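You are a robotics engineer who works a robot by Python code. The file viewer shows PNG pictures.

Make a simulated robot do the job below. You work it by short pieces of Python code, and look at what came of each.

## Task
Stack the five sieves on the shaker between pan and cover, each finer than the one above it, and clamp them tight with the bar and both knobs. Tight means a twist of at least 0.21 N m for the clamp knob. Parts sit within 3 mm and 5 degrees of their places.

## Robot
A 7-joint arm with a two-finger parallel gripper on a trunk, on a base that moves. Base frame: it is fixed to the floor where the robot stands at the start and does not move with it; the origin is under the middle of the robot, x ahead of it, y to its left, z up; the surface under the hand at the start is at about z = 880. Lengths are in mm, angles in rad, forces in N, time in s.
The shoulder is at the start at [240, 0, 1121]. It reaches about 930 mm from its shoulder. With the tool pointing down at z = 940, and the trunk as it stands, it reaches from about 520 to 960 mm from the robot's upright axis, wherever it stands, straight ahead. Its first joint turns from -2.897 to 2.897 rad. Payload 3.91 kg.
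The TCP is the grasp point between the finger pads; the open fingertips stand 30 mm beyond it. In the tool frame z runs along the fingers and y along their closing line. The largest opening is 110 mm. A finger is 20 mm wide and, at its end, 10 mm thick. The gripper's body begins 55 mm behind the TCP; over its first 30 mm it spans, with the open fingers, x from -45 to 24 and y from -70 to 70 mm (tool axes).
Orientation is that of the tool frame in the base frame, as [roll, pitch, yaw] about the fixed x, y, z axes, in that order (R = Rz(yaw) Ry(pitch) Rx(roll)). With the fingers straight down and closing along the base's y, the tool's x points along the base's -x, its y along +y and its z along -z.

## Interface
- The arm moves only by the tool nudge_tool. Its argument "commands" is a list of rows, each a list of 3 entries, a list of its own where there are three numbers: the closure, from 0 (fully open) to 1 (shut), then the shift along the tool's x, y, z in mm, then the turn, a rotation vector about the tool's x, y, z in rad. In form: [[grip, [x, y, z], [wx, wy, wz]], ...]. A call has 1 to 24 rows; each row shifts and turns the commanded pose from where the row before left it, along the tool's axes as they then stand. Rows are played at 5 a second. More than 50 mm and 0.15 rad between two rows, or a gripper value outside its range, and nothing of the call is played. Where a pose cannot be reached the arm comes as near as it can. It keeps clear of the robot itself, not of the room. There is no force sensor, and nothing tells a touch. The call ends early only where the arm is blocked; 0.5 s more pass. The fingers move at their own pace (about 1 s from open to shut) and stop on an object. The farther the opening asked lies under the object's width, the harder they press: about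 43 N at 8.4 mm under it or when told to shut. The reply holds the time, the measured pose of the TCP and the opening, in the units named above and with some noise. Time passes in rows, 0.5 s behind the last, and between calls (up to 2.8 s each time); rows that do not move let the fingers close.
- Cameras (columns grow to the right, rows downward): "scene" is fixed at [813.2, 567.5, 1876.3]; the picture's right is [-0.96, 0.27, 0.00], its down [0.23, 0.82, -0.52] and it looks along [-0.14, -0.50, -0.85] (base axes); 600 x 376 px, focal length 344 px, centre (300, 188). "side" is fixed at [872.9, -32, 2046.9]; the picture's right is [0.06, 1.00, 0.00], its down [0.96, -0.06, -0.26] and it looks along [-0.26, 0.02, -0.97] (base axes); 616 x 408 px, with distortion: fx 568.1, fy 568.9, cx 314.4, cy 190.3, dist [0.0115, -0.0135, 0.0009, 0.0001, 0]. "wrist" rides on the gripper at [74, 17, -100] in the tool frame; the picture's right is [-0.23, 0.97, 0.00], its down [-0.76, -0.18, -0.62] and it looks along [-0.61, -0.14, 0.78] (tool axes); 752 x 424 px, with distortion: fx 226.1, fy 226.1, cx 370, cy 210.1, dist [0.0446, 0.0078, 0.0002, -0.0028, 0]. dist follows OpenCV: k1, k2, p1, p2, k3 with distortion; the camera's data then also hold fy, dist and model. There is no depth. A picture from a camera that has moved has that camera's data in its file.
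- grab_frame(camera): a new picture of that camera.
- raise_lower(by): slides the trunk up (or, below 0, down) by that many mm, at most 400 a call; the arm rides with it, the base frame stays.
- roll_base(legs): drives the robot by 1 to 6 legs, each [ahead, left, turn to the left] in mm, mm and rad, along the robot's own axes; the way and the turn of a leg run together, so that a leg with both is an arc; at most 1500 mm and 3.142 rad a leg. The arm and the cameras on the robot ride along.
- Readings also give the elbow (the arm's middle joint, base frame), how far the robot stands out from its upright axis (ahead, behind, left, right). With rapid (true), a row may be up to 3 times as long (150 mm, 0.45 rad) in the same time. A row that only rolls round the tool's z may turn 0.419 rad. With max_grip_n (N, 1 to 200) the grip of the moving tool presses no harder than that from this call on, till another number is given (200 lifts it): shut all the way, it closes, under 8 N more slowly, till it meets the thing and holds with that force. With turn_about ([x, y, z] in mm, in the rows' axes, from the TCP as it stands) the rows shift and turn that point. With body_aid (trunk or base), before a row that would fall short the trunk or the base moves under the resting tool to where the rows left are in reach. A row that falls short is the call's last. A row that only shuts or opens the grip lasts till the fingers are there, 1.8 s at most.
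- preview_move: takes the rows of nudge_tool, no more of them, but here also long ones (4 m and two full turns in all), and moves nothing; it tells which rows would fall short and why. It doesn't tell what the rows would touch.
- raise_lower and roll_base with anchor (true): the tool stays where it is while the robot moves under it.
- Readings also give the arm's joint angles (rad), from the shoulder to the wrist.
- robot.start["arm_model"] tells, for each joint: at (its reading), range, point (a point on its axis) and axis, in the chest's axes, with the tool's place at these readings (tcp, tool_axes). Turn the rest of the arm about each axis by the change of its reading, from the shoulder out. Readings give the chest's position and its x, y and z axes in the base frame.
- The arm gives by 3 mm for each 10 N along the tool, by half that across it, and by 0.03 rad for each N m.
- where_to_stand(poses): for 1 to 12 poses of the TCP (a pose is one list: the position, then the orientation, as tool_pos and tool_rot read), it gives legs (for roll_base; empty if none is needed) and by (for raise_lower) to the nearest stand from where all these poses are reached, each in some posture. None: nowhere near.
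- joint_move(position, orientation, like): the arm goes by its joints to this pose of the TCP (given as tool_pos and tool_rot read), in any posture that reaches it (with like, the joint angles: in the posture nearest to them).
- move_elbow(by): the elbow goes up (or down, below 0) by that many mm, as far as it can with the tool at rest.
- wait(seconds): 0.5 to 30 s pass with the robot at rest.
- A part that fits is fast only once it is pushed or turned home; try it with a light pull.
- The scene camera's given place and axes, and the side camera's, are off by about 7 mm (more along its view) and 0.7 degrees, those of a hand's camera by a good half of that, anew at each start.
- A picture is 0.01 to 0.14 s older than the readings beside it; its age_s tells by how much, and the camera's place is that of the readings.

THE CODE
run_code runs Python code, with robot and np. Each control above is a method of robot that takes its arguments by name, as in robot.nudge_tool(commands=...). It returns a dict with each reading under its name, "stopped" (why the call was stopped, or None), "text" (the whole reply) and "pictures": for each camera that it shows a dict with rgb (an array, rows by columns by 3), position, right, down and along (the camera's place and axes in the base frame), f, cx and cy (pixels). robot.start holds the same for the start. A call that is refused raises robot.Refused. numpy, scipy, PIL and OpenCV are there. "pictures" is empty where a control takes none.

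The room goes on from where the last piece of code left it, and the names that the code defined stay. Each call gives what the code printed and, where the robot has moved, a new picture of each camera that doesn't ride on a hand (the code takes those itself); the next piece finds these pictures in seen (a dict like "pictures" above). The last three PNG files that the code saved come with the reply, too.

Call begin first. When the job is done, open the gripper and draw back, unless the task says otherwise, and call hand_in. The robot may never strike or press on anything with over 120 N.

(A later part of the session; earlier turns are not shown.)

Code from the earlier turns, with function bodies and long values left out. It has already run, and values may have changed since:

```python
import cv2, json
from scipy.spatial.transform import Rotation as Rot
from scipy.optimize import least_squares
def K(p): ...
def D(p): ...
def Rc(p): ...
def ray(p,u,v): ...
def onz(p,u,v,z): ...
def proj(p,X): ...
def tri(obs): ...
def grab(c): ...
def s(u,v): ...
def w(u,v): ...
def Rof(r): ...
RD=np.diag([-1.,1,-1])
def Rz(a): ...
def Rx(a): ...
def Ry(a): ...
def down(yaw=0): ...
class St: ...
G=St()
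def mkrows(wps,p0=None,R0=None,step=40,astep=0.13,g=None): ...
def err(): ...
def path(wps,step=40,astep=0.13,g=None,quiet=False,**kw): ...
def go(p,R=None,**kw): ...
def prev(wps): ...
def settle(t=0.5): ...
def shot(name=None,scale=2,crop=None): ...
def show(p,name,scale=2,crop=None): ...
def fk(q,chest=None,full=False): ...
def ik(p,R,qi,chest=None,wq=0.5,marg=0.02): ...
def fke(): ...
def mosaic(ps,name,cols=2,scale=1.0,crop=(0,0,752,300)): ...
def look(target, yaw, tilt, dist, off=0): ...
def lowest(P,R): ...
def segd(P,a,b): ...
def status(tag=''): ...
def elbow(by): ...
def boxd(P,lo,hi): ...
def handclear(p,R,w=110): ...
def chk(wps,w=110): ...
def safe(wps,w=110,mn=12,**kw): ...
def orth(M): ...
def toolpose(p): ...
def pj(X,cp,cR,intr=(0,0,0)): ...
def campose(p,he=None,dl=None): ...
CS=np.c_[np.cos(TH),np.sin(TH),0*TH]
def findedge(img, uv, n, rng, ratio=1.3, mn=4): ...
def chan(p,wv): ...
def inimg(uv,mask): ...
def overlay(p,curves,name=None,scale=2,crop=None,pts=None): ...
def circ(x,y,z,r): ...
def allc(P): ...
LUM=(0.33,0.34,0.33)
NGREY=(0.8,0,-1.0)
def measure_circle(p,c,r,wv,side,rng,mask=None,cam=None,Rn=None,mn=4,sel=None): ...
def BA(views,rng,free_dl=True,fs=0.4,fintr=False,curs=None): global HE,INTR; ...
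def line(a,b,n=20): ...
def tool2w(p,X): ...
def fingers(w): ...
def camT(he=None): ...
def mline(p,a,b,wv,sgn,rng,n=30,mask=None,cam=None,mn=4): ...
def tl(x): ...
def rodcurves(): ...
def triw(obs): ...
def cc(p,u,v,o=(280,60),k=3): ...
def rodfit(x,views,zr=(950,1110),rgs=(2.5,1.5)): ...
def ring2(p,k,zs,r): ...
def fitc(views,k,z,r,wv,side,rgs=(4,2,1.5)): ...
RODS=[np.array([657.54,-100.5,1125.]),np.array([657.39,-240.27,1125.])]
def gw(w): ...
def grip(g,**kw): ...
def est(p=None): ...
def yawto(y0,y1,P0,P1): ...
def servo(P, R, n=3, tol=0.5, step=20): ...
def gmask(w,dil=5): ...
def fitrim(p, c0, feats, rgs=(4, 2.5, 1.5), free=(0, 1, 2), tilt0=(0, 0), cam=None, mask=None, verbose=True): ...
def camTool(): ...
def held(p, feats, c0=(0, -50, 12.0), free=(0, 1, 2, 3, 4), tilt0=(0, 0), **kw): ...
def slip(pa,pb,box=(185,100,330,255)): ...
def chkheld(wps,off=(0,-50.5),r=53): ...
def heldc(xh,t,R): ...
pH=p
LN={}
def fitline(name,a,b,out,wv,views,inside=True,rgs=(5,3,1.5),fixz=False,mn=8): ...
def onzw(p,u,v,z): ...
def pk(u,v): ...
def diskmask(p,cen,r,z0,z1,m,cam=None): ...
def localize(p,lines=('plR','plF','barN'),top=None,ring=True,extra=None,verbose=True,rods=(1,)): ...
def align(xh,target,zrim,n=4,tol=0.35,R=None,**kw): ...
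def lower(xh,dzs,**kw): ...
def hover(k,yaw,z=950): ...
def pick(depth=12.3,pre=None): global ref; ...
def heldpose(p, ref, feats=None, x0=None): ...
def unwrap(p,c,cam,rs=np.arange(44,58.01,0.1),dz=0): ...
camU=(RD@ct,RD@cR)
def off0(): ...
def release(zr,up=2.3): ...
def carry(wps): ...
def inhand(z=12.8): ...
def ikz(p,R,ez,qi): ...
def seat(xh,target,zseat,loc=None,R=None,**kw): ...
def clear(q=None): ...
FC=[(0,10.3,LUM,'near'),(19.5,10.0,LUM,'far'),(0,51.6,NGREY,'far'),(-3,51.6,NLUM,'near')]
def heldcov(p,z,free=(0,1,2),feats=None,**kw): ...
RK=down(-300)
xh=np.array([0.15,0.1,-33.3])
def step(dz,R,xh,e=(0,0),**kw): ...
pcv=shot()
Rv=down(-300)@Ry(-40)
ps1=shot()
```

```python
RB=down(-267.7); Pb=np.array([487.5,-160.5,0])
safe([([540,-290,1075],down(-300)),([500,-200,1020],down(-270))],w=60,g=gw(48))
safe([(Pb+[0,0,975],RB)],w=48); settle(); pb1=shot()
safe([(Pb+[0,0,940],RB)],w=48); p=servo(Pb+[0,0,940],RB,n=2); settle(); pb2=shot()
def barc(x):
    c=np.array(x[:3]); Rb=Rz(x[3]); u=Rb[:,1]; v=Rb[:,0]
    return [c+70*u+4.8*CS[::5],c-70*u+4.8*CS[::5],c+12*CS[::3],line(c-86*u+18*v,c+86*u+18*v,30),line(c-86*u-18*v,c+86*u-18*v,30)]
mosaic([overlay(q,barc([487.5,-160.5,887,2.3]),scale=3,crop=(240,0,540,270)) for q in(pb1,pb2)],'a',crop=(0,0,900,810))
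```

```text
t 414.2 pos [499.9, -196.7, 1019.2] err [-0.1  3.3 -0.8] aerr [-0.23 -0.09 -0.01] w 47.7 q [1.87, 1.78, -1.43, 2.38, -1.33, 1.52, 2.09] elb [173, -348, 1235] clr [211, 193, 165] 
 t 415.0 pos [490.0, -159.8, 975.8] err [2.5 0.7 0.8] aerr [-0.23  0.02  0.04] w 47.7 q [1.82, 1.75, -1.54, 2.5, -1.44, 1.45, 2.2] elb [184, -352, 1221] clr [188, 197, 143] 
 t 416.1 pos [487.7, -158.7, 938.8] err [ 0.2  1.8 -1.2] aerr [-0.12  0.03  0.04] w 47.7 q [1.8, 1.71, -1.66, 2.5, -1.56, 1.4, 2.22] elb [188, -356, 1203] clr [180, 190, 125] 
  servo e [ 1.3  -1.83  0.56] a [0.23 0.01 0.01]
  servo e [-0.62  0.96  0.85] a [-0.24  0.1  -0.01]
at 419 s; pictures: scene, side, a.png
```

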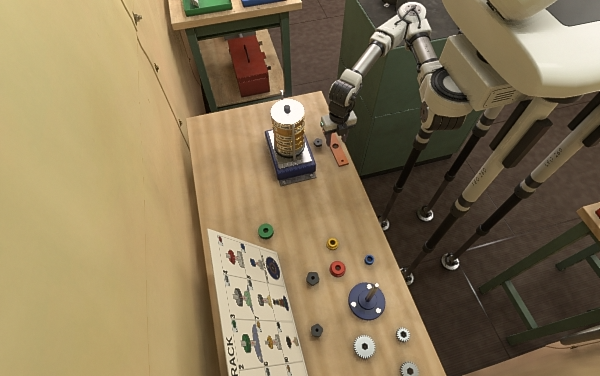

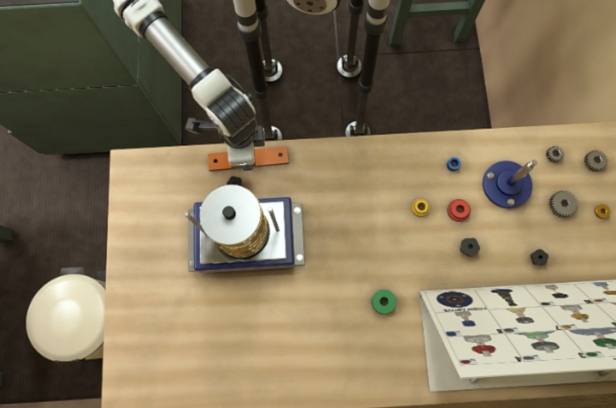

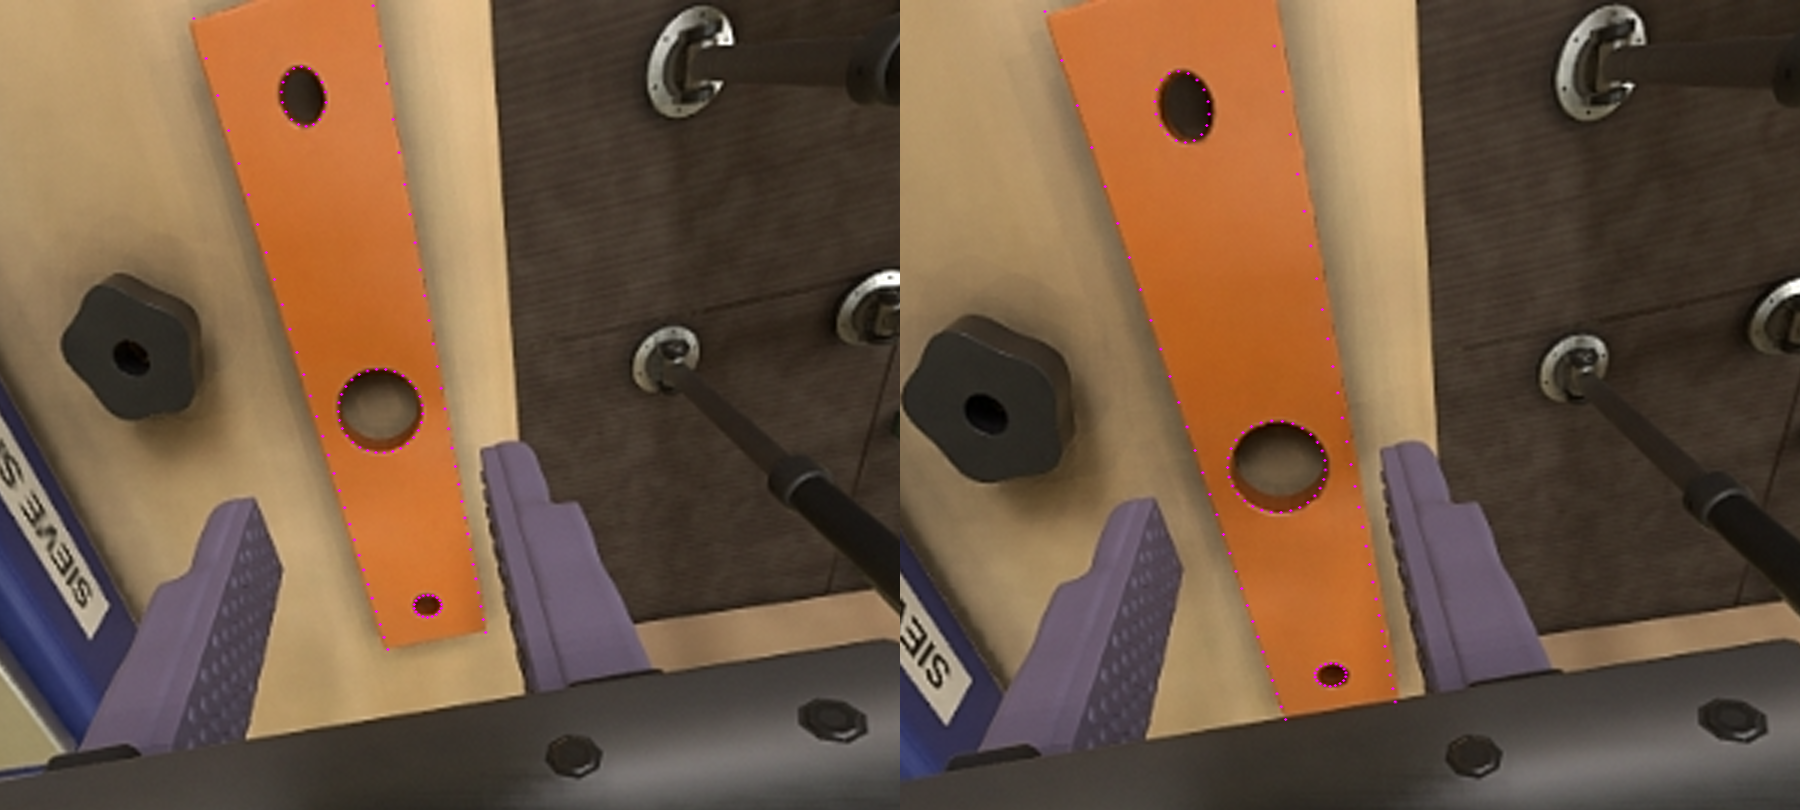

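```python
OR=(1,-0.5,-0.5)
def fitbar(p,x0,free=(0,1,2,5),cam=None,rgs=(4,2,1.5),mask=None,holes=((-70,4.9),(0,12.1),(70,4.9)),verbose=True):
    # x=(cx,cy,cz,roll,pitch,yaw), long axis = local x
    cam=camU if cam is None else cam; mask=gmask(p['r']['gripper_width']) if mask is None else mask
    x=np.array(x0,float); free=list(free)
    geo=lambda x:Rot.from_euler('xyz',x[3:],degrees=True).as_matrix()
    for rg in rgs:
        Rb=geo(x); Ms=[]
        for hx,hr in holes:
            m=measure_circle(p,x[:3]+Rb[:,0]*hx,hr,OR,'all',rg,mask,cam,Rb,sel=np.arange(len(CS))%2==0)
            if m: Ms.append((np.array([hx,0,0])+hr*CS[m[0]],m[1],m[2]))
        for s_ in(-1,1):
            a=np.array([-80,s_*18.1,0]);b=np.array([80,s_*18.1,0]); out=Rb[:,1]*s_
            if (cam[0]-x[:3]-Rb@a)@out>4: continue
            m=mline(p,x[:3]+Rb@a,x[:3]+Rb@b,(-1,0.5,0.5),out,rg,40,mask,cam)
            if m: Ms.append((a+m[0][:,None]*(b-a),m[1],m[2]))
        def f(y):
            xx=x.copy();xx[free]=y;Rb=geo(xx); return np.concatenate([((pj(xx[:3]+L@Rb.T,*cam)-uv)*n).sum(1) for L,uv,n in Ms])
        s_=least_squares(f,x[free],loss='cauchy',f_scale=max(.3,rg/5)); x[free]=s_.x
    p['pts']=np.vstack([m[1] for m in Ms])
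    if verbose: print('bar',x,'med',np.median(abs(s_.fun)).round(2),[len(m[0]) for m in Ms])
    return x
b=fitbar(pb2,[0,0,-53,0,0,0]); fitbar(pb2,b,free=range(6))
fitbar(pb1,[0,-1,-88,0,0,0])
def barmove(b,depth):
    e=RD@b[:3]-[0,0,depth]; go(G.p+G.R@e,Rz(b[5])@G.R,step=10); return e
barmove(b,22.3); settle(); p=shot(); b=fitbar(p,[0,0,-22.3,0,0,0])
if np.linalg.norm(b[:3]-[0,0,-22.3])>0.8:
    assert np.linalg.norm(b[:3]-[0,0,-22.3])<4
    barmove(b,22.3); settle(); p=shot(); b=fitbar(p,[0,0,-22.3,0,0,0])
pre=p
grip(1.0); settle(1.0); ref=shot(); b=fitbar(ref,[0,0,-22.3,0,0,0])
for dz in(4,8,15):
    go(G.p+[0,0,dz],step=5); p=shot(); b=fitbar(p,b)
fitbar(p,b,free=range(6));fitbar(pre,b,free=range(6))
mosaic([overlay(q,[],scale=3,crop=(240,0,540,270),pts=q['pts']) for q in(pre,p)],'a',crop=(0,0,900,810))
```

```text
bar [  0.43   0.61 -53.11   0.     0.    -0.11] med 0.53 [45, 45, 45, 40, 25]
bar [ -0.27   1.32 -49.88  -5.56   1.97  -0.49] med 0.3 [30, 43, 45, 39, 39]
bar [ -0.27   0.21 -89.02   0.     0.    -0.14] med 0.54 [45, 45, 45, 40, 39]
 t 419.8 pos [486.7, -158.4, 912.0] err [-0.17  1.7   2.81] aerr [-0.11 -0.04  0.15] w 47.7 q [1.79, 1.68, -1.76, 2.49, -1.65, 1.37, 2.23] elb [194, -355, 1190] clr [179, 189, 118] 
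bar [ -0.93  -0.7  -23.69   0.     0.    -0.3 ] med 0.47 [45, 45, 33]
 t 420.8 pos [488.2, -159.8, 909.4] err [0.59 1.2  1.59] aerr [-0.17  0.02 -0.07] w 47.7 q [1.79, 1.68, -1.76, 2.49, -1.66, 1.37, 2.24] elb [197, -355, 1191] clr [179, 188, 117] 
bar [ -0.11  -0.15 -22.82   0.     0.     0.18] med 0.42 [45, 45, 28]
grip t 422.3 pos [489.3, -160.6, 910.0] err [1.69 0.4  2.19] aerr [ 0.11  0.15 -0.12] w 37.1 q [1.79, 1.68, -1.76, 2.49, -1.65, 1.37, 2.23] elb [197, -355, 1191] clr [180, 188, 118] 
bar [ -0.06  -0.07 -23.59   0.     0.     0.27] med 0.32 [45, 45, 20]
 t 424.0 pos [488.0, -160.2, 912.4] err [0.39 0.8  0.59] aerr [ 0.11  0.15 -0.12] w 37.1 q [1.79, 1.68, -1.75, 2.49, -1.64, 1.37, 2.23] elb [194, -360, 1194] clr [179, 187, 117] 
bar [ -0.07  -0.1  -23.58   0.     0.     0.24] med 0.35 [45, 45, 20]
 t 424.6 pos [488.2, -160.5, 920.5] err [0.59 0.5  0.69] aerr [ 0.11  0.15 -0.12] w 37.1 q [1.8, 1.7, -1.72, 2.49, -1.62, 1.38, 2.22] elb [194, -360, 1198] clr [179, 186, 119] 
bar [ -0.1   -0.14 -23.43   0.     0.     0.12] med 0.36 [45, 45, 20]
 t 425.7 pos [488.1, -159.8, 935.4] err [0.49 1.2  0.59] aerr [ 0.11  0.15 -0.12] w 37.1 q [1.81, 1.7, -1.68, 2.49, -1.58, 1.4, 2.22] elb [191, -355, 1202] clr [180, 187, 123] 
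bar [ -0.18  -0.12 -23.16   0.     0.     0.16] med 0.33 [44, 25, 22]
bar [ -0.09  -0.23 -23.98  -5.07   3.36  -0.56] med 0.26 [40, 26, 25, 13]
bar [ -0.75   0.36 -21.52  -3.83   2.76  -0.36] med 0.19 [27, 45, 32, 22]
at 426 s; pictures: scene, side, a.png
```

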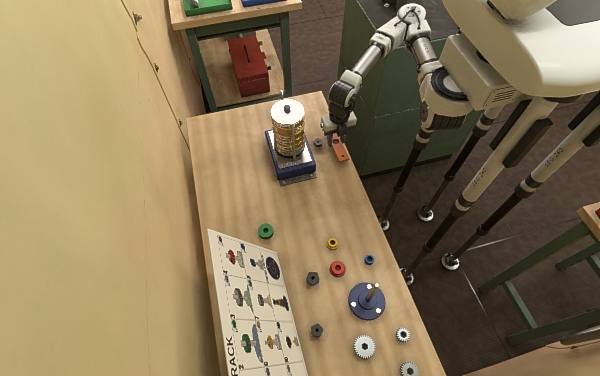

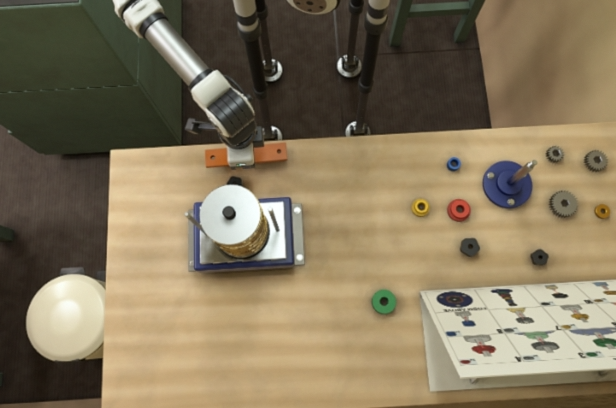

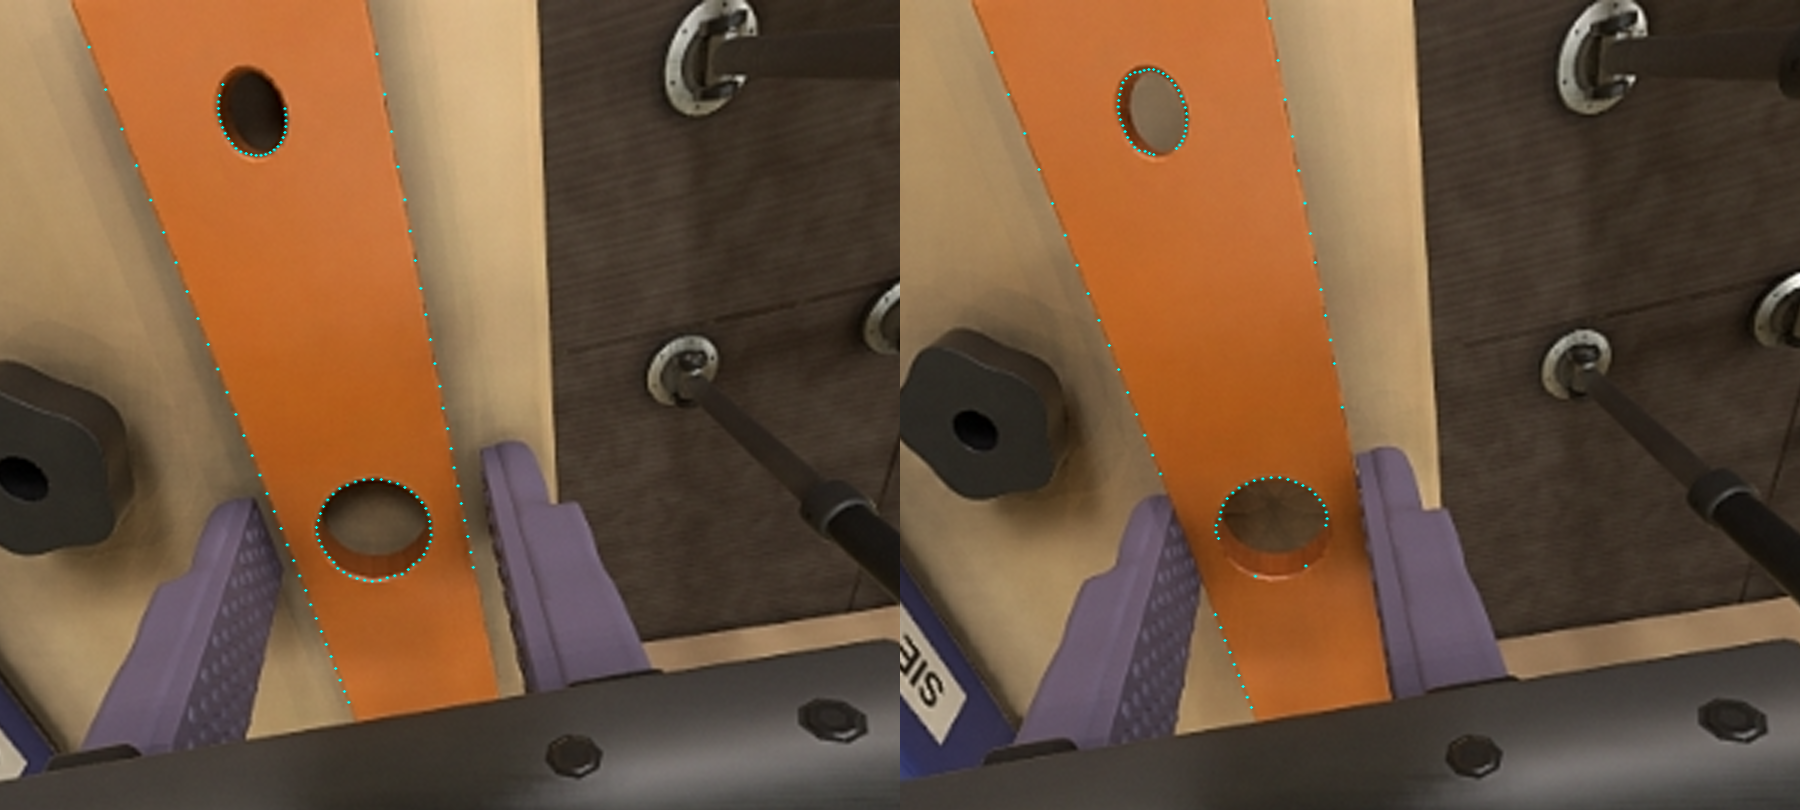

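```python
xb=np.array([-0.1,-0.1,-23.3]); RBp=down(-270.06-0.15)
safe([([500,-162,1000],RB),([540,-168,1070],RBp)],w=37,step=18); elbow(70)
safe([([560,-170,1178],RBp),([657.4,-170.4,1178],RBp)],w=37,step=18); settle(); p=shot(); b=fitbar(p,np.r_[xb,0,0,0.1]); pts=p['pts']
def barmask(p,b):
    m=np.zeros((424,752),np.uint8); X=np.array([[x,y,z] for x in(-90,90) for y in(-21,21) for z in(0,-11)])+b[:3]
    cv2.fillConvexPoly(m,cv2.convexHull(np.round(pj(X,*camU)).astype(np.int32)),1); return m
BM=barmask(p,b)
t,Rm=localize(p,lines=('plR','plF'),top=1106,extra=BM); print(t)
overlay(p,[circ(*RODS[0][:2],1124,3.5)[::8],circ(*RODS[1][:2],1124,3.5)[::8]],'a',4,(200,0,520,280),pts=np.vstack([pts,p['pts']]))
```

```text
t 428.0 pos [542.5, -168.2, 1071.2] err [ 2.5 -0.2  1.2] aerr [0.06 0.15 0.14] w 37.1 q [1.7, 1.84, -1.33, 2.28, -1.21, 1.57, 2.18] elb [227, -345, 1267] clr [202, 204, 187] 
elbow t 428.8 pos [542.7, -168.5, 1070.8] err [ 2.7 -0.5  0.8] aerr [-0.06  0.15  0.14] w 37.1 q [1.73, 1.95, -1.38, 2.28, -1.16, 1.47, 2.14] elb [223, -333, 1297] clr [201, 203, 187] 
 t 431.8 pos [658.6, -168.1, 1178.4] err [1.2 2.3 0.4] aerr [-0.06  0.15  0.14] w 37.1 q [1.36, 1.94, -1.26, 1.79, -1.13, 1.77, 2.1] elb [341, -318, 1302] clr [267, 254, 264] 
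bar [ -0.09  -0.12 -23.43   0.     0.     0.14] med 0.27 [45, 45, 20]
  loc dl [0. 0. 0. 0. 0. 0.] []
[ 657.6  -169.28 1179.09]
at 432 s; pictures: scene, side, a.png
```

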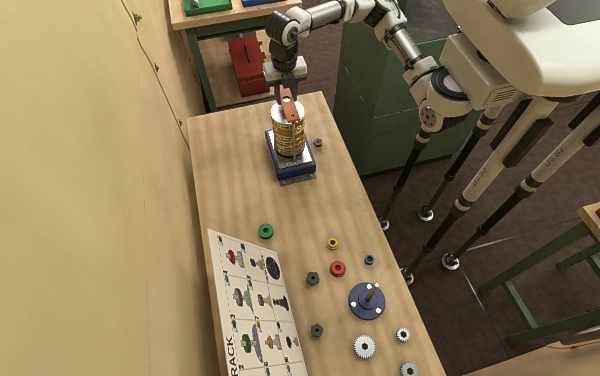

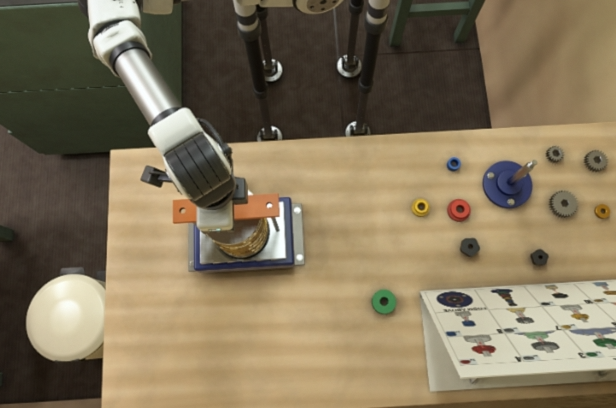

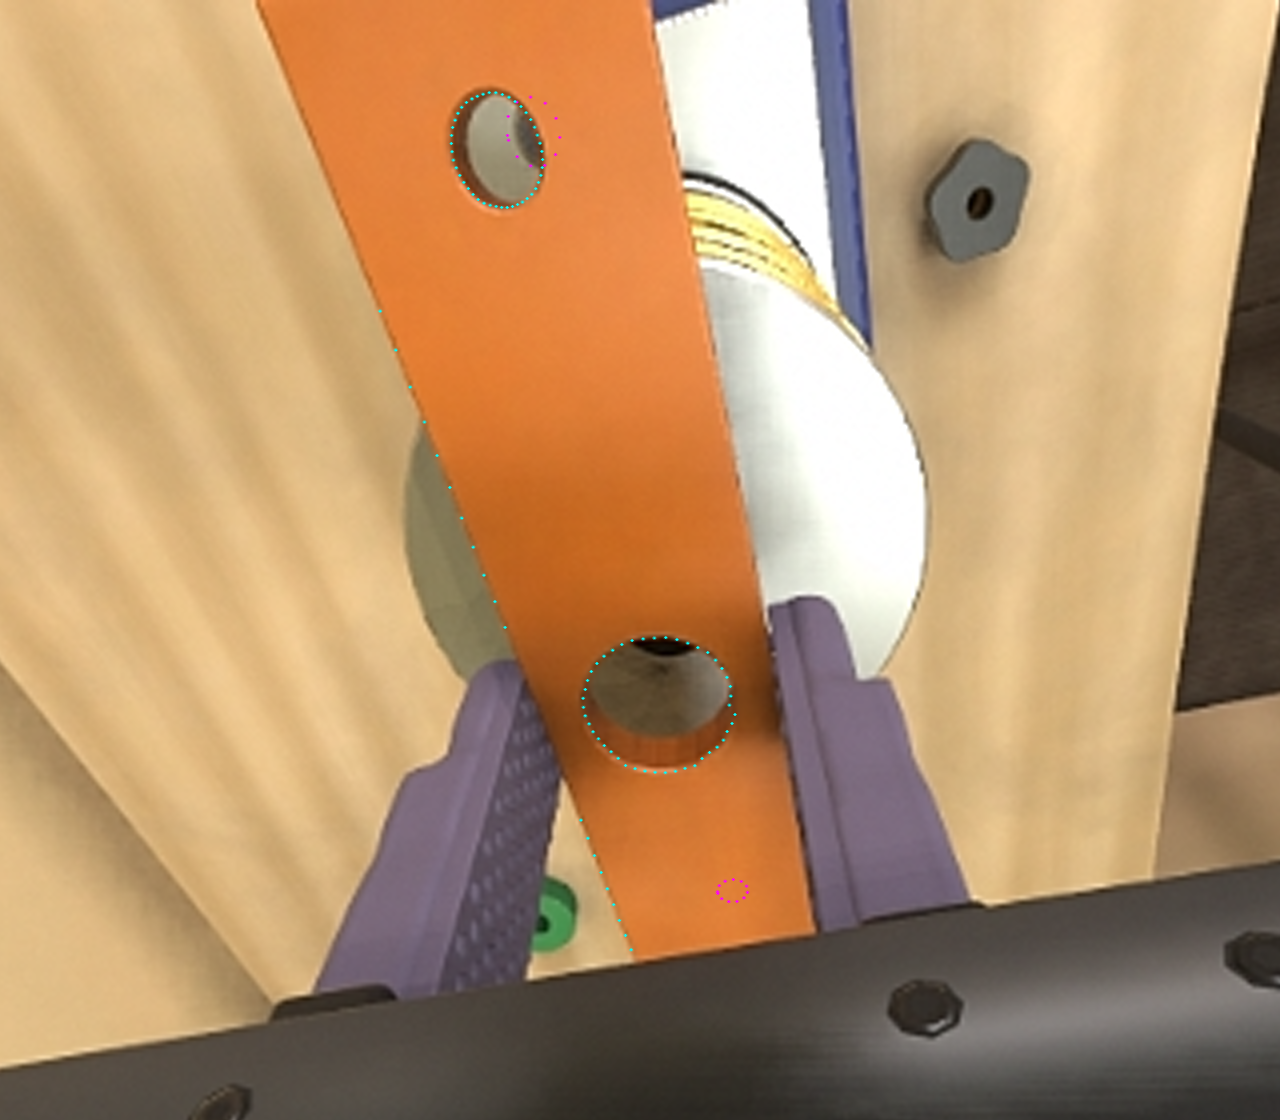

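```python
COV=np.array([657.25,-170.15,1102.6])
print(fitrim(pcv,COV,[(0,51.6,NGREY,'far')],free=(0,1),rgs=(2,1.5)))
def fitrz(p,c,z,r,wv,side,mask):
    m=measure_circle(p,np.r_[c[:2],z],r,wv,side,2.5,mask); i,uv,n=m
    s_=least_squares(lambda x:((pj(np.r_[c[:2],x[0]]+r*CS[i],*campose(p))-uv)*n).sum(1),[z],loss='cauchy',f_scale=.3); print('z',s_.x,len(i),np.median(abs(s_.fun)))
fitrz(pcv,COV,1099.5,51.6,NGREY,'near',gmask(45)); fitrz(pcv,COV,1102.5,51.6,NGREY,'far',gmask(45))
LN['tabN']=(np.array([447.8,-400,876.4]),np.array([448.1,100,876.4]),np.array([-1.,0,0]),(-1,0,0))
def loc2(p,feats,mask,lines=('tabN',),verbose=True,rgs=(3,1.5)):
    p['dl']=np.zeros(6); sg=np.array([.7,.7,.5,.06,.06,.06]); x=np.zeros(6)
    for rg in rgs:
        Ms=[]
        for k in lines:
            a,b,out,wv=LN[k]; r_=mline(p,a,b,wv,out,rg,40,mask=mask,mn=8)
            if r_: Ms.append((k,a+r_[0][:,None]*(b-a),r_[1],r_[2]))
        for c_,rr,wv,side,mk in feats:
            r_=measure_circle(p,np.array(c_,float),rr,wv,side,rg,mask if mk is None else mk,sel=(np.arange(len(CS))%(1 if rr>20 else 3)==0))
            if r_: Ms.append(('c%g'%rr,np.array(c_)+rr*CS[r_[0]],r_[1],r_[2]))
        def res(x):
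            cam=campose(p,dl=x); return [((pj(X,*cam)-uv)*n).sum(1) for k,X,uv,n in Ms]
        def f(x):
            r=np.concatenate(res(x)); return np.r_[np.sign(r)*np.sqrt(np.log1p((r/0.4)**2))*0.7,x/sg]
        x=least_squares(f,x+1e-3,x_scale=sg).x; p['dl']=x
    p['pts']=np.vstack([m_[2] for m_ in Ms])
    if verbose: print('  loc dl',x,[(m_[0],len(r),round(float(np.median(r)),2)) for m_,r in zip(Ms,res(x))])
    t,R=p['T']; return t+x[:3],Rot.from_rotvec(np.radians(x[3:])).as_matrix()@R
go(G.p+[0,-1,-16.5],step=5); settle(); p=shot()
MB=gmask(37)|BM
t,Rm=loc2(p,[(COV,51.6,NGREY,'far',None)],MB); print(t,np.degrees(Rot.from_matrix(Rm@RBp.T).as_rotvec()))
rc=[circ(*RODS[1][:2],1124,3.3)[::6]]
overlay(p,rc,'a',4,(200,0,560,280),pts=p['pts']); overlay(p,rc,'b',14,(300,10,350,65))
```

```text
fit [ 656.91 -170.56 1102.6     0.      0.  ] med 0.19 n [43]
[ 656.91 -170.56 1102.6     0.      0.  ]
z [1093.4] 18 0.19112494739824204
z [1101.9] 44 0.20359741623269698
 t 433.3 pos [660.5, -169.8, 1162.6] err [3.1 1.6 1.1] aerr [-0.06  0.15  0.14] w 37.1 q [1.37, 1.91, -1.28, 1.82, -1.16, 1.75, 2.11] elb [342, -321, 1290] clr [251, 239, 249] 
  loc dl [-0.1   0.47  0.27 -0.   -0.02 -0.01] [('tabN', 25, -0.03), ('c51.6', 28, 0.05)]
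[ 659.53 -169.67 1162.1 ] [0.   0.1  0.11]
at 434 s; pictures: scene, side, a.png, b.png
```

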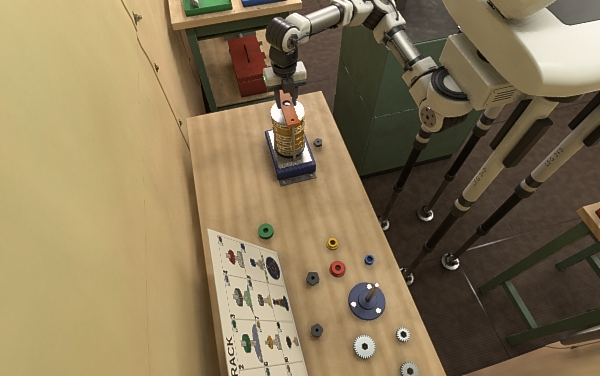

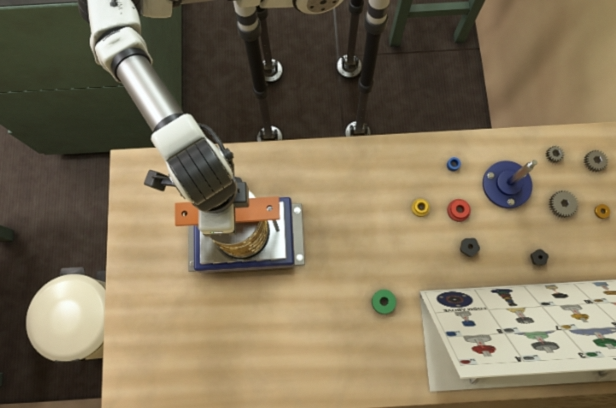

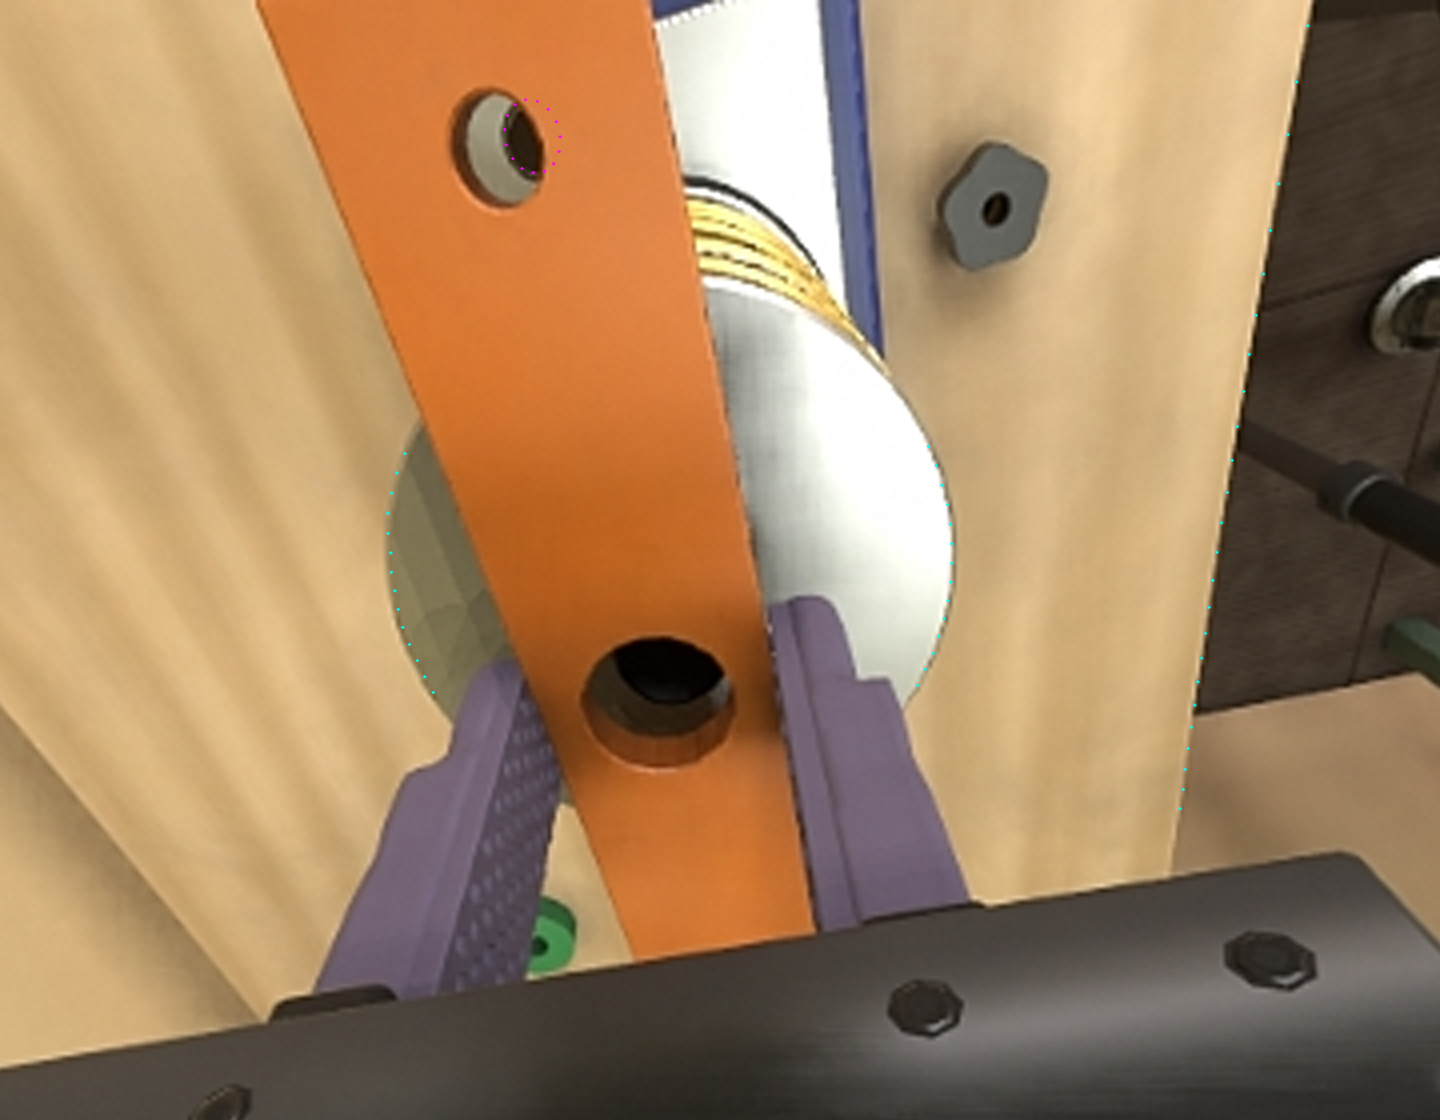

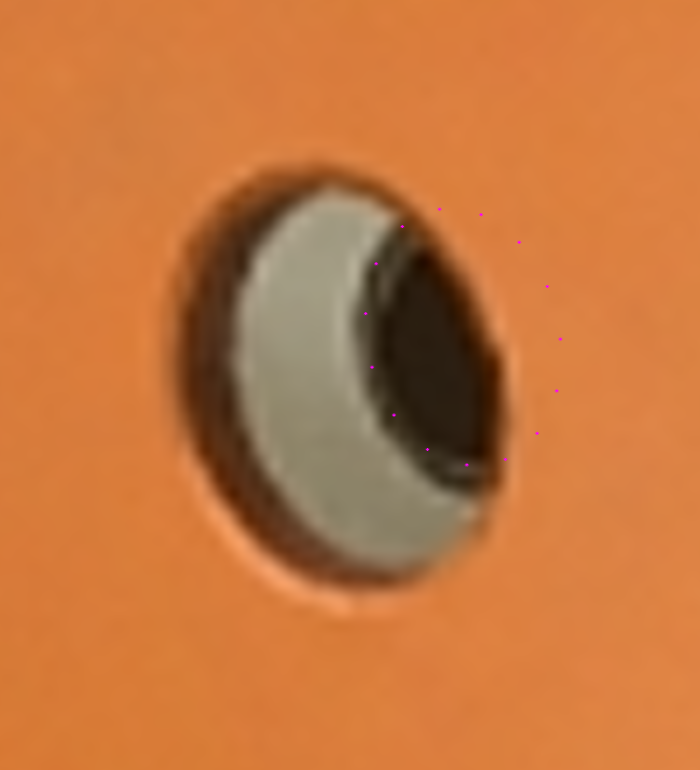

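```python
HM=np.ones((424,752),np.uint8)
HM2=np.ones((424,752),np.uint8)
for m_,dz in((HM,0),(HM2,-10.3)):
    cv2.fillConvexPoly(m_,np.round(pj(np.array([-70.1,-0.3,-23.4+dz])+4.2*CS,*camU)).astype(np.int32),0)
HM=HM|HM2
MID=(RODS[0]+RODS[1])/2
def barloc(rod=True):
    settle(); p=shot(); f=[(COV,51.6,NGREY,'far',None)]
    if rod: f.append((np.r_[RODS[1][:2],1123],3.9,LUM,'all',HM))
    t,Rm=loc2(p,f,MB,verbose=False,rgs=(2.5,1.5)); c=heldc(xb,t,Rm); a=np.degrees(Rot.from_matrix(Rm@RBp.T).as_rotvec())
    print('  cmd z',G.p[2].round(1),'bar',c,'e',MID[:2]-c[:2],'rot',a,'dl',p['dl'][:3],'w',G.r['gripper_width']); return p,c,a
xb=np.array([-0.1,-0.1,-23.4])
p,c,a=barloc()
for i in range(6):
    e=np.r_[MID[:2],1137]-c
    if np.linalg.norm(e[:2])<0.35 and abs(e[2])<1: break
    go(G.p+e*0.8,quiet=True,step=2); p,c,a=barloc()
overlay(p,rc,'b',14,(300,10,350,65),pts=p['pts'])
```

```text
cmd z 1161.5 bar [ 659.6  -170.06 1138.78] e [-2.13 -0.33] rot [-0.    0.1   0.13] dl [-0.09  0.18  0.31] w 37.1
  cmd z 1160.1 bar [ 657.55 -170.61 1137.87] e [-0.09  0.22] rot [-0.02  0.07  0.13] dl [ 0.69 -0.04  0.25] w 37.1
at 435 s; pictures: scene, side, b.png
```

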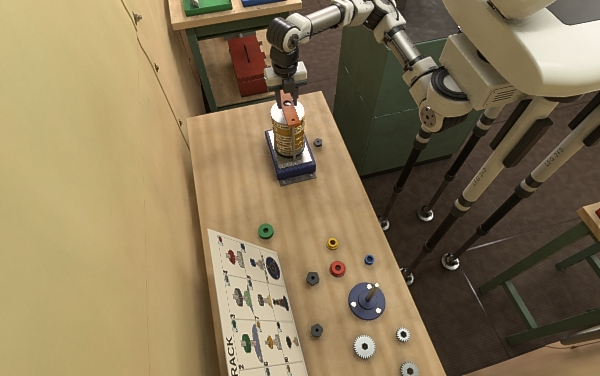

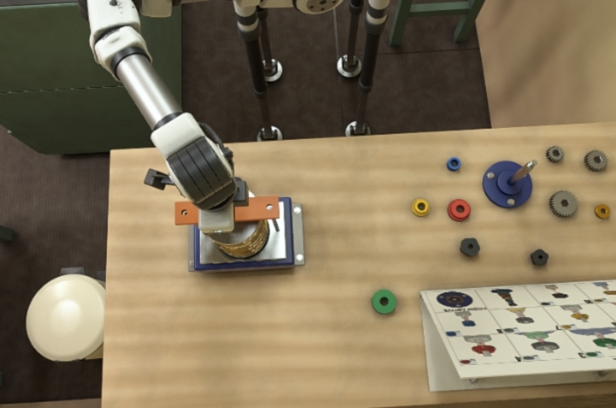

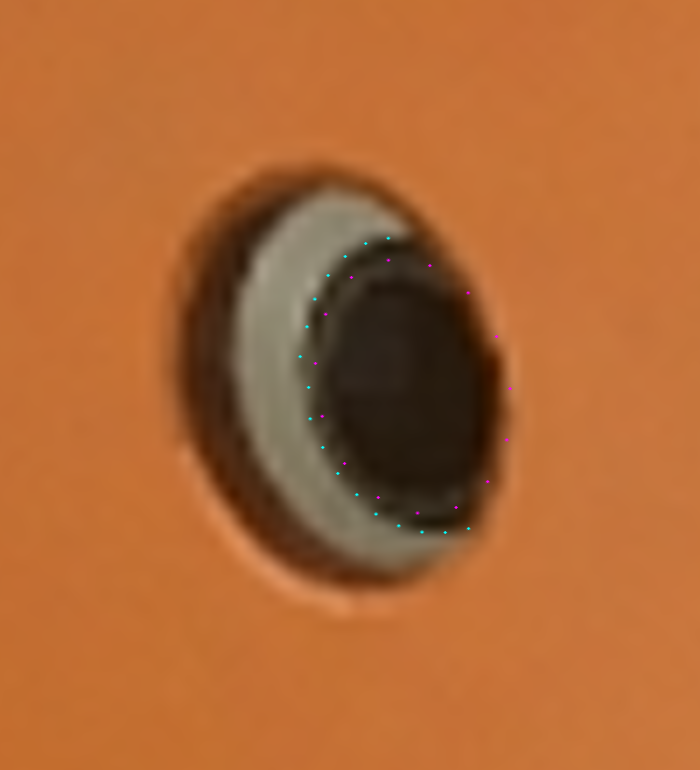

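```python
stall=0; ps=[]
for dz in [2.5,2,2,2,3,3,3,3,2,1.5,1,1,1,1]:
    e=np.r_[MID[:2]-c[:2],0]; e=e*0.6 if np.linalg.norm(e)>0.3 and c[2]>1114.5 else 0*e
    z0=c[2]; go(G.p+e+[0,0,-dz],quiet=True,step=2); p,c,a=barloc(rod=c[2]>1130); ps.append(p)
    stall=stall+dz-(z0-c[2]) if z0-c[2]<0.5*dz else 0
    if stall>2.2: break
fitbar(p,np.r_[xb,0,0,0.1])
mosaic([ps[2],p],'a',crop=(240,0,500,270),scale=3)
```

```text
cmd z 1157.6 bar [ 657.82 -170.55 1135.42] e [-0.36  0.17] rot [-0.03  0.1   0.12] dl [0.25 0.14 0.62] w 37.1
  cmd z 1155.6 bar [ 657.05 -170.42 1133.1 ] e [0.42 0.04] rot [-0.04  0.08  0.15] dl [0.84 0.01 0.5 ] w 37.1
  cmd z 1153.6 bar [ 657.06 -171.19 1130.83] e [0.4  0.81] rot [0.04 0.09 0.13] dl [ 0.63 -0.07  0.07] w 37.1
  cmd z 1151.6 bar [ 657.5  -170.23 1129.21] e [-0.03 -0.16] rot [-0.04  0.08  0.1 ] dl [ 0.7   0.22 -0.04] w 37.1
  cmd z 1148.6 bar [ 657.35 -170.38 1126.65] e [ 0.12 -0.01] rot [0.02 0.08 0.1 ] dl [ 0.03  0.04 -0.19] w 37.1
  cmd z 1145.6 bar [ 657.88 -169.42 1124.34] e [-0.41 -0.96] rot [-0.03  0.08  0.14] dl [ 0.    0.2  -0.12] w 37.1
  cmd z 1142.6 bar [ 657.92 -170.57 1120.37] e [-0.46  0.18] rot [-0.04  0.11  0.1 ] dl [ 0.78 -0.07  0.37] w 37.1
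  cmd z 1139.6 bar [ 657.07 -170.44 1117.11] e [0.39 0.05] rot [ 0.05  0.05 -0.  ] dl [ 0.31  0.22 -0.3 ] w 37.1
  cmd z 1137.6 bar [ 657.19 -170.62 1115.66] e [0.27 0.23] rot [0.01 0.05 0.08] dl [ 0.35 -0.08 -0.38] w 37.1
  cmd z 1136.1 bar [ 657.26 -170.62 1114.  ] e [0.21 0.24] rot [0.01 0.07 0.08] dl [ 0.13  0.72 -0.38] w 37.1
  cmd z 1135.1 bar [ 657.32 -170.61 1113.34] e [0.14 0.23] rot [ 0.09 -0.02  0.08] dl [ 0.38  0.27 -0.26] w 37.1
  cmd z 1134.1 bar [ 657.32 -170.71 1113.36] e [0.14 0.32] rot [ 0.08 -0.02  0.08] dl [ 0.37  0.18 -0.24] w 37.1
  cmd z 1133.1 bar [ 657.52 -170.58 1113.3 ] e [-0.06  0.19] rot [0.09 0.01 0.09] dl [ 0.35  0.35 -0.29] w 37.1
  cmd z 1132.1 bar [ 657.55 -170.53 1113.26] e [-0.08  0.15] rot [0.09 0.01 0.09] dl [ 0.28  0.4  -0.33] w 37.1
bar [ -0.05   1.36 -17.37   0.     0.     0.56] med 0.21 [44, 20, 24, 14]
at 451 s; pictures: scene, side, a.png
```

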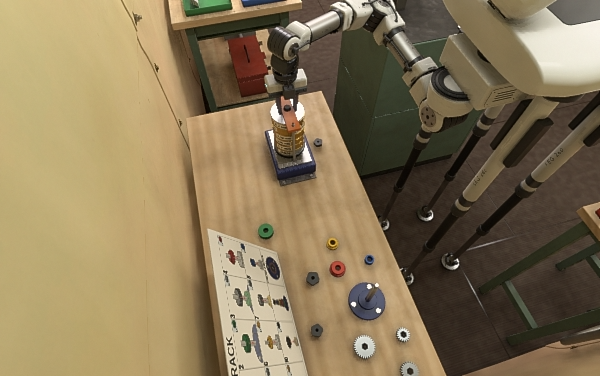

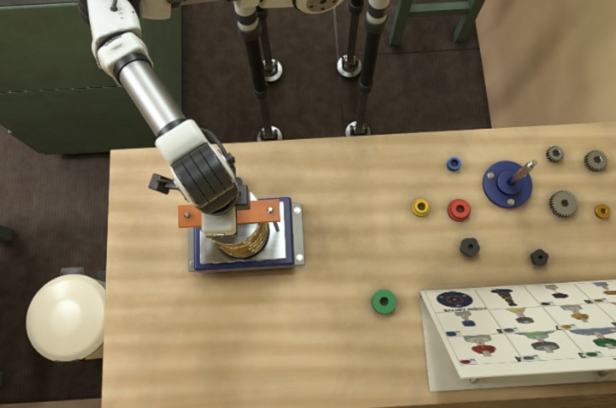

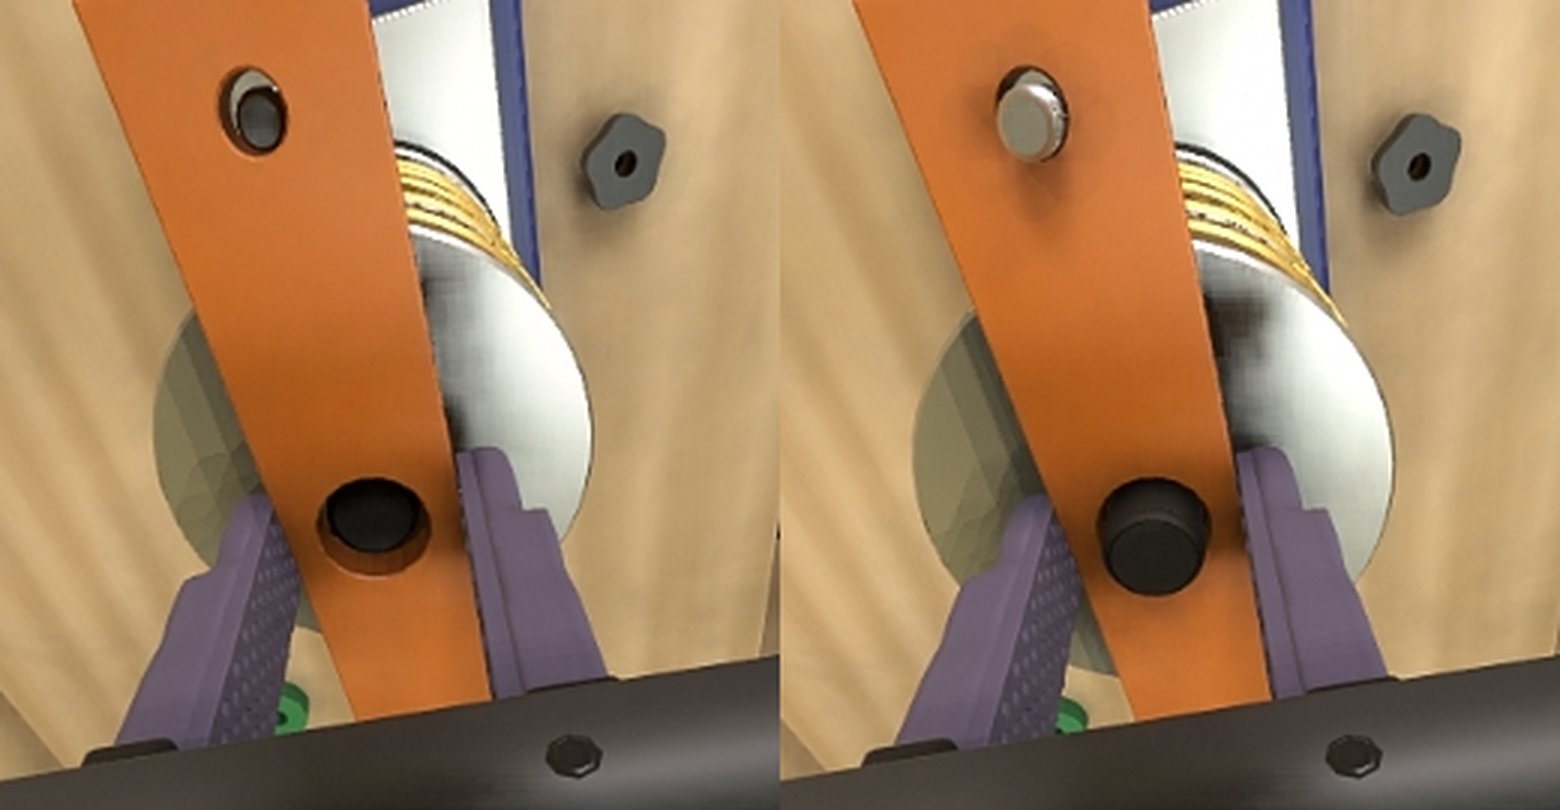

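```python
go(G.p+[0,0,2.5],quiet=True); grip(gw(60)); go(G.p+[0,0,45],step=12); settle(); pr1=shot()
safe([([640,-170,1180],down(-180)),([640,-170,1180],down(-90)),([640,-170,1180],down(-5))],w=60); settle(); pr2=shot()
for q in(pr1,pr2):
    t,Rm=loc2(q,[(COV,51.6,NGREY,'far',None)],gmask(60),lines=('tabN',) if q is pr1 else ())
mosaic([overlay(q,[circ(*r_[:2],1124,3.3)[::8] for r_ in RODS]+[line([639.1,-256,1113.1],[639.1,-84,1113.1]),line([675.8,-256,1113.1],[675.8,-84,1113.1])],scale=3,crop=(220,0,520,280)) for q in(pr1,pr2)],'a',crop=(0,0,900,840))
```

```text
grip t 452.5 pos [658.1, -170.1, 1136.8] err [2.26 1.25 2.23] aerr [0.   0.02 0.08] w 60.2 q [1.38, 1.88, -1.32, 1.86, -1.2, 1.71, 2.12] elb [338, -323, 1278] clr [228, 218, 229] 
 t 453.8 pos [660.2, -169.9, 1181.2] err [4.36 1.45 1.63] aerr [0.   0.02 0.08] w 60.3 q [1.36, 1.94, -1.26, 1.79, -1.13, 1.77, 2.1] elb [342, -319, 1302] clr [269, 255, 266] 
 t 462.6 pos [641.0, -168.6, 1179.8] err [ 1.   1.4 -0.2] aerr [ 0.05  0.17 -0.19] w 60.3 q [1.37, 1.84, -1.18, 1.85, -1.18, 1.86, -2.47] elb [338, -333, 1272] clr [267, 251, 258] 
  loc dl [-0.61  0.33  0.04  0.    0.01  0.  ] [('tabN', 25, -0.0), ('c51.6', 36, 0.04)]
  loc dl [-0.2   0.62 -0.5   0.    0.01  0.  ] [('c51.6', 29, -0.15)]
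at 463 s; pictures: scene, side, a.png
```

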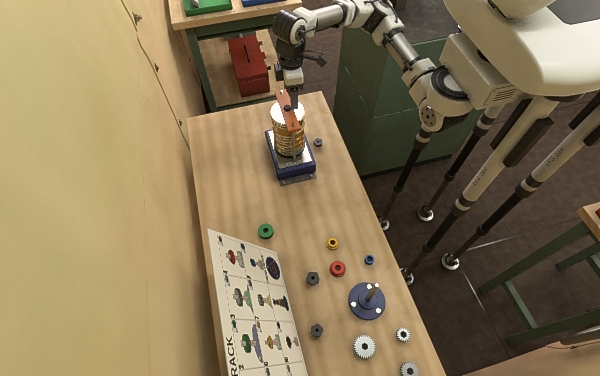

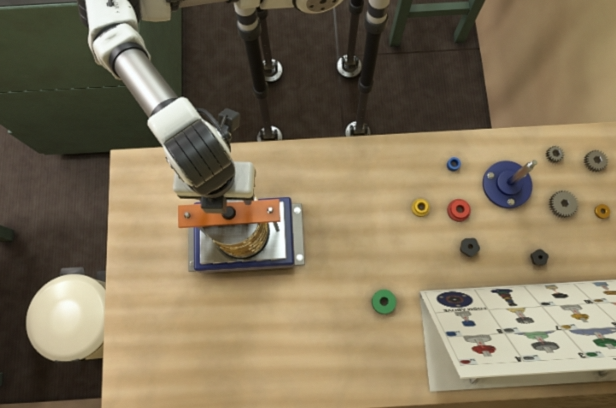

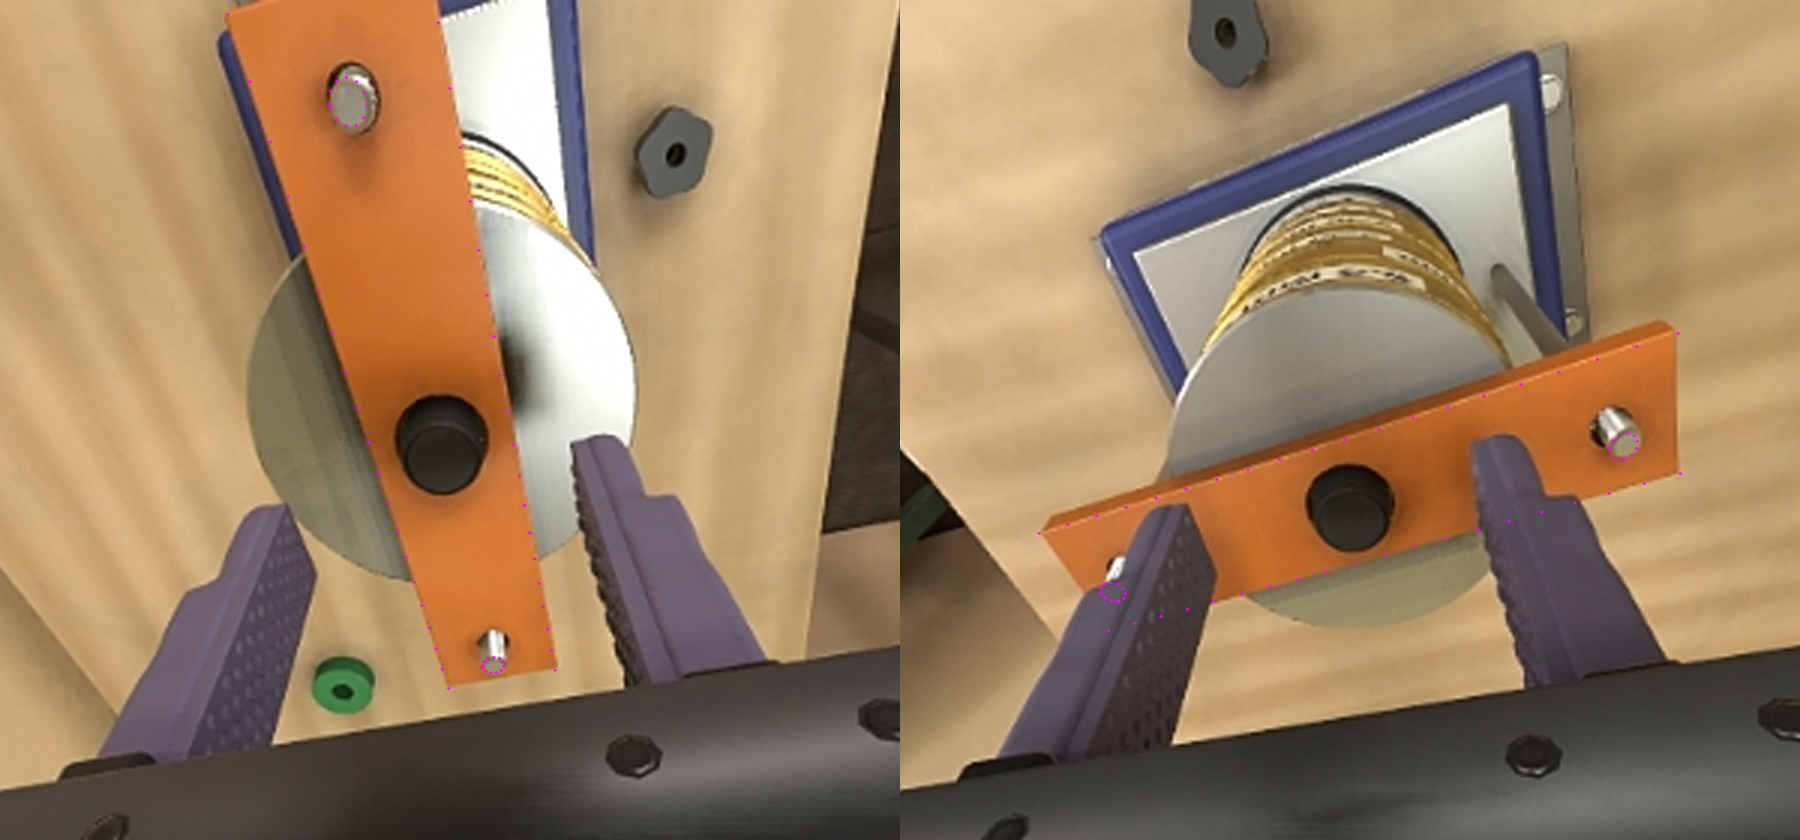

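```python
def rect(p,c,z,half=25,res=0.1,cam=None):
    cam=campose(p) if cam is None else cam
    g=np.arange(-half,half,res); X=np.stack([c[0]+g[None,:]+0*g[:,None],c[1]-g[:,None]+0*g[None,:],np.full((len(g),len(g)),z)],-1)
    uv=pj(X.reshape(-1,3),*cam).reshape(len(g),len(g),2).astype(np.float32); im=cv2.remap(p['rgb'],uv[...,0],uv[...,1],cv2.INTER_CUBIC)
    n=len(g)//2
    for r_ in(4,14,16.5):
        for a in np.radians(np.arange(0,360,10)): cv2.circle(im,(int(n+r_/res*np.cos(a)),int(n+r_/res*np.sin(a))),1,(255,0,255),-1)
    return im
KN=np.array([545.0,-188.8,897.2])
mosaic([rect(q,KN,KN[2]) for q in(pb1,pb2,pH,ps1,pre,pr2)],'a',cols=3,crop=(0,0,500,500))
overlay(ps1,[circ(KN[0],KN[1],z,r_)[::3] for z,r_ in((876.6,7),(883,7),(897.2,4))],'b',14,(385,5,460,80))
```

```text
at 463 s; pictures: a.png, b.png
```

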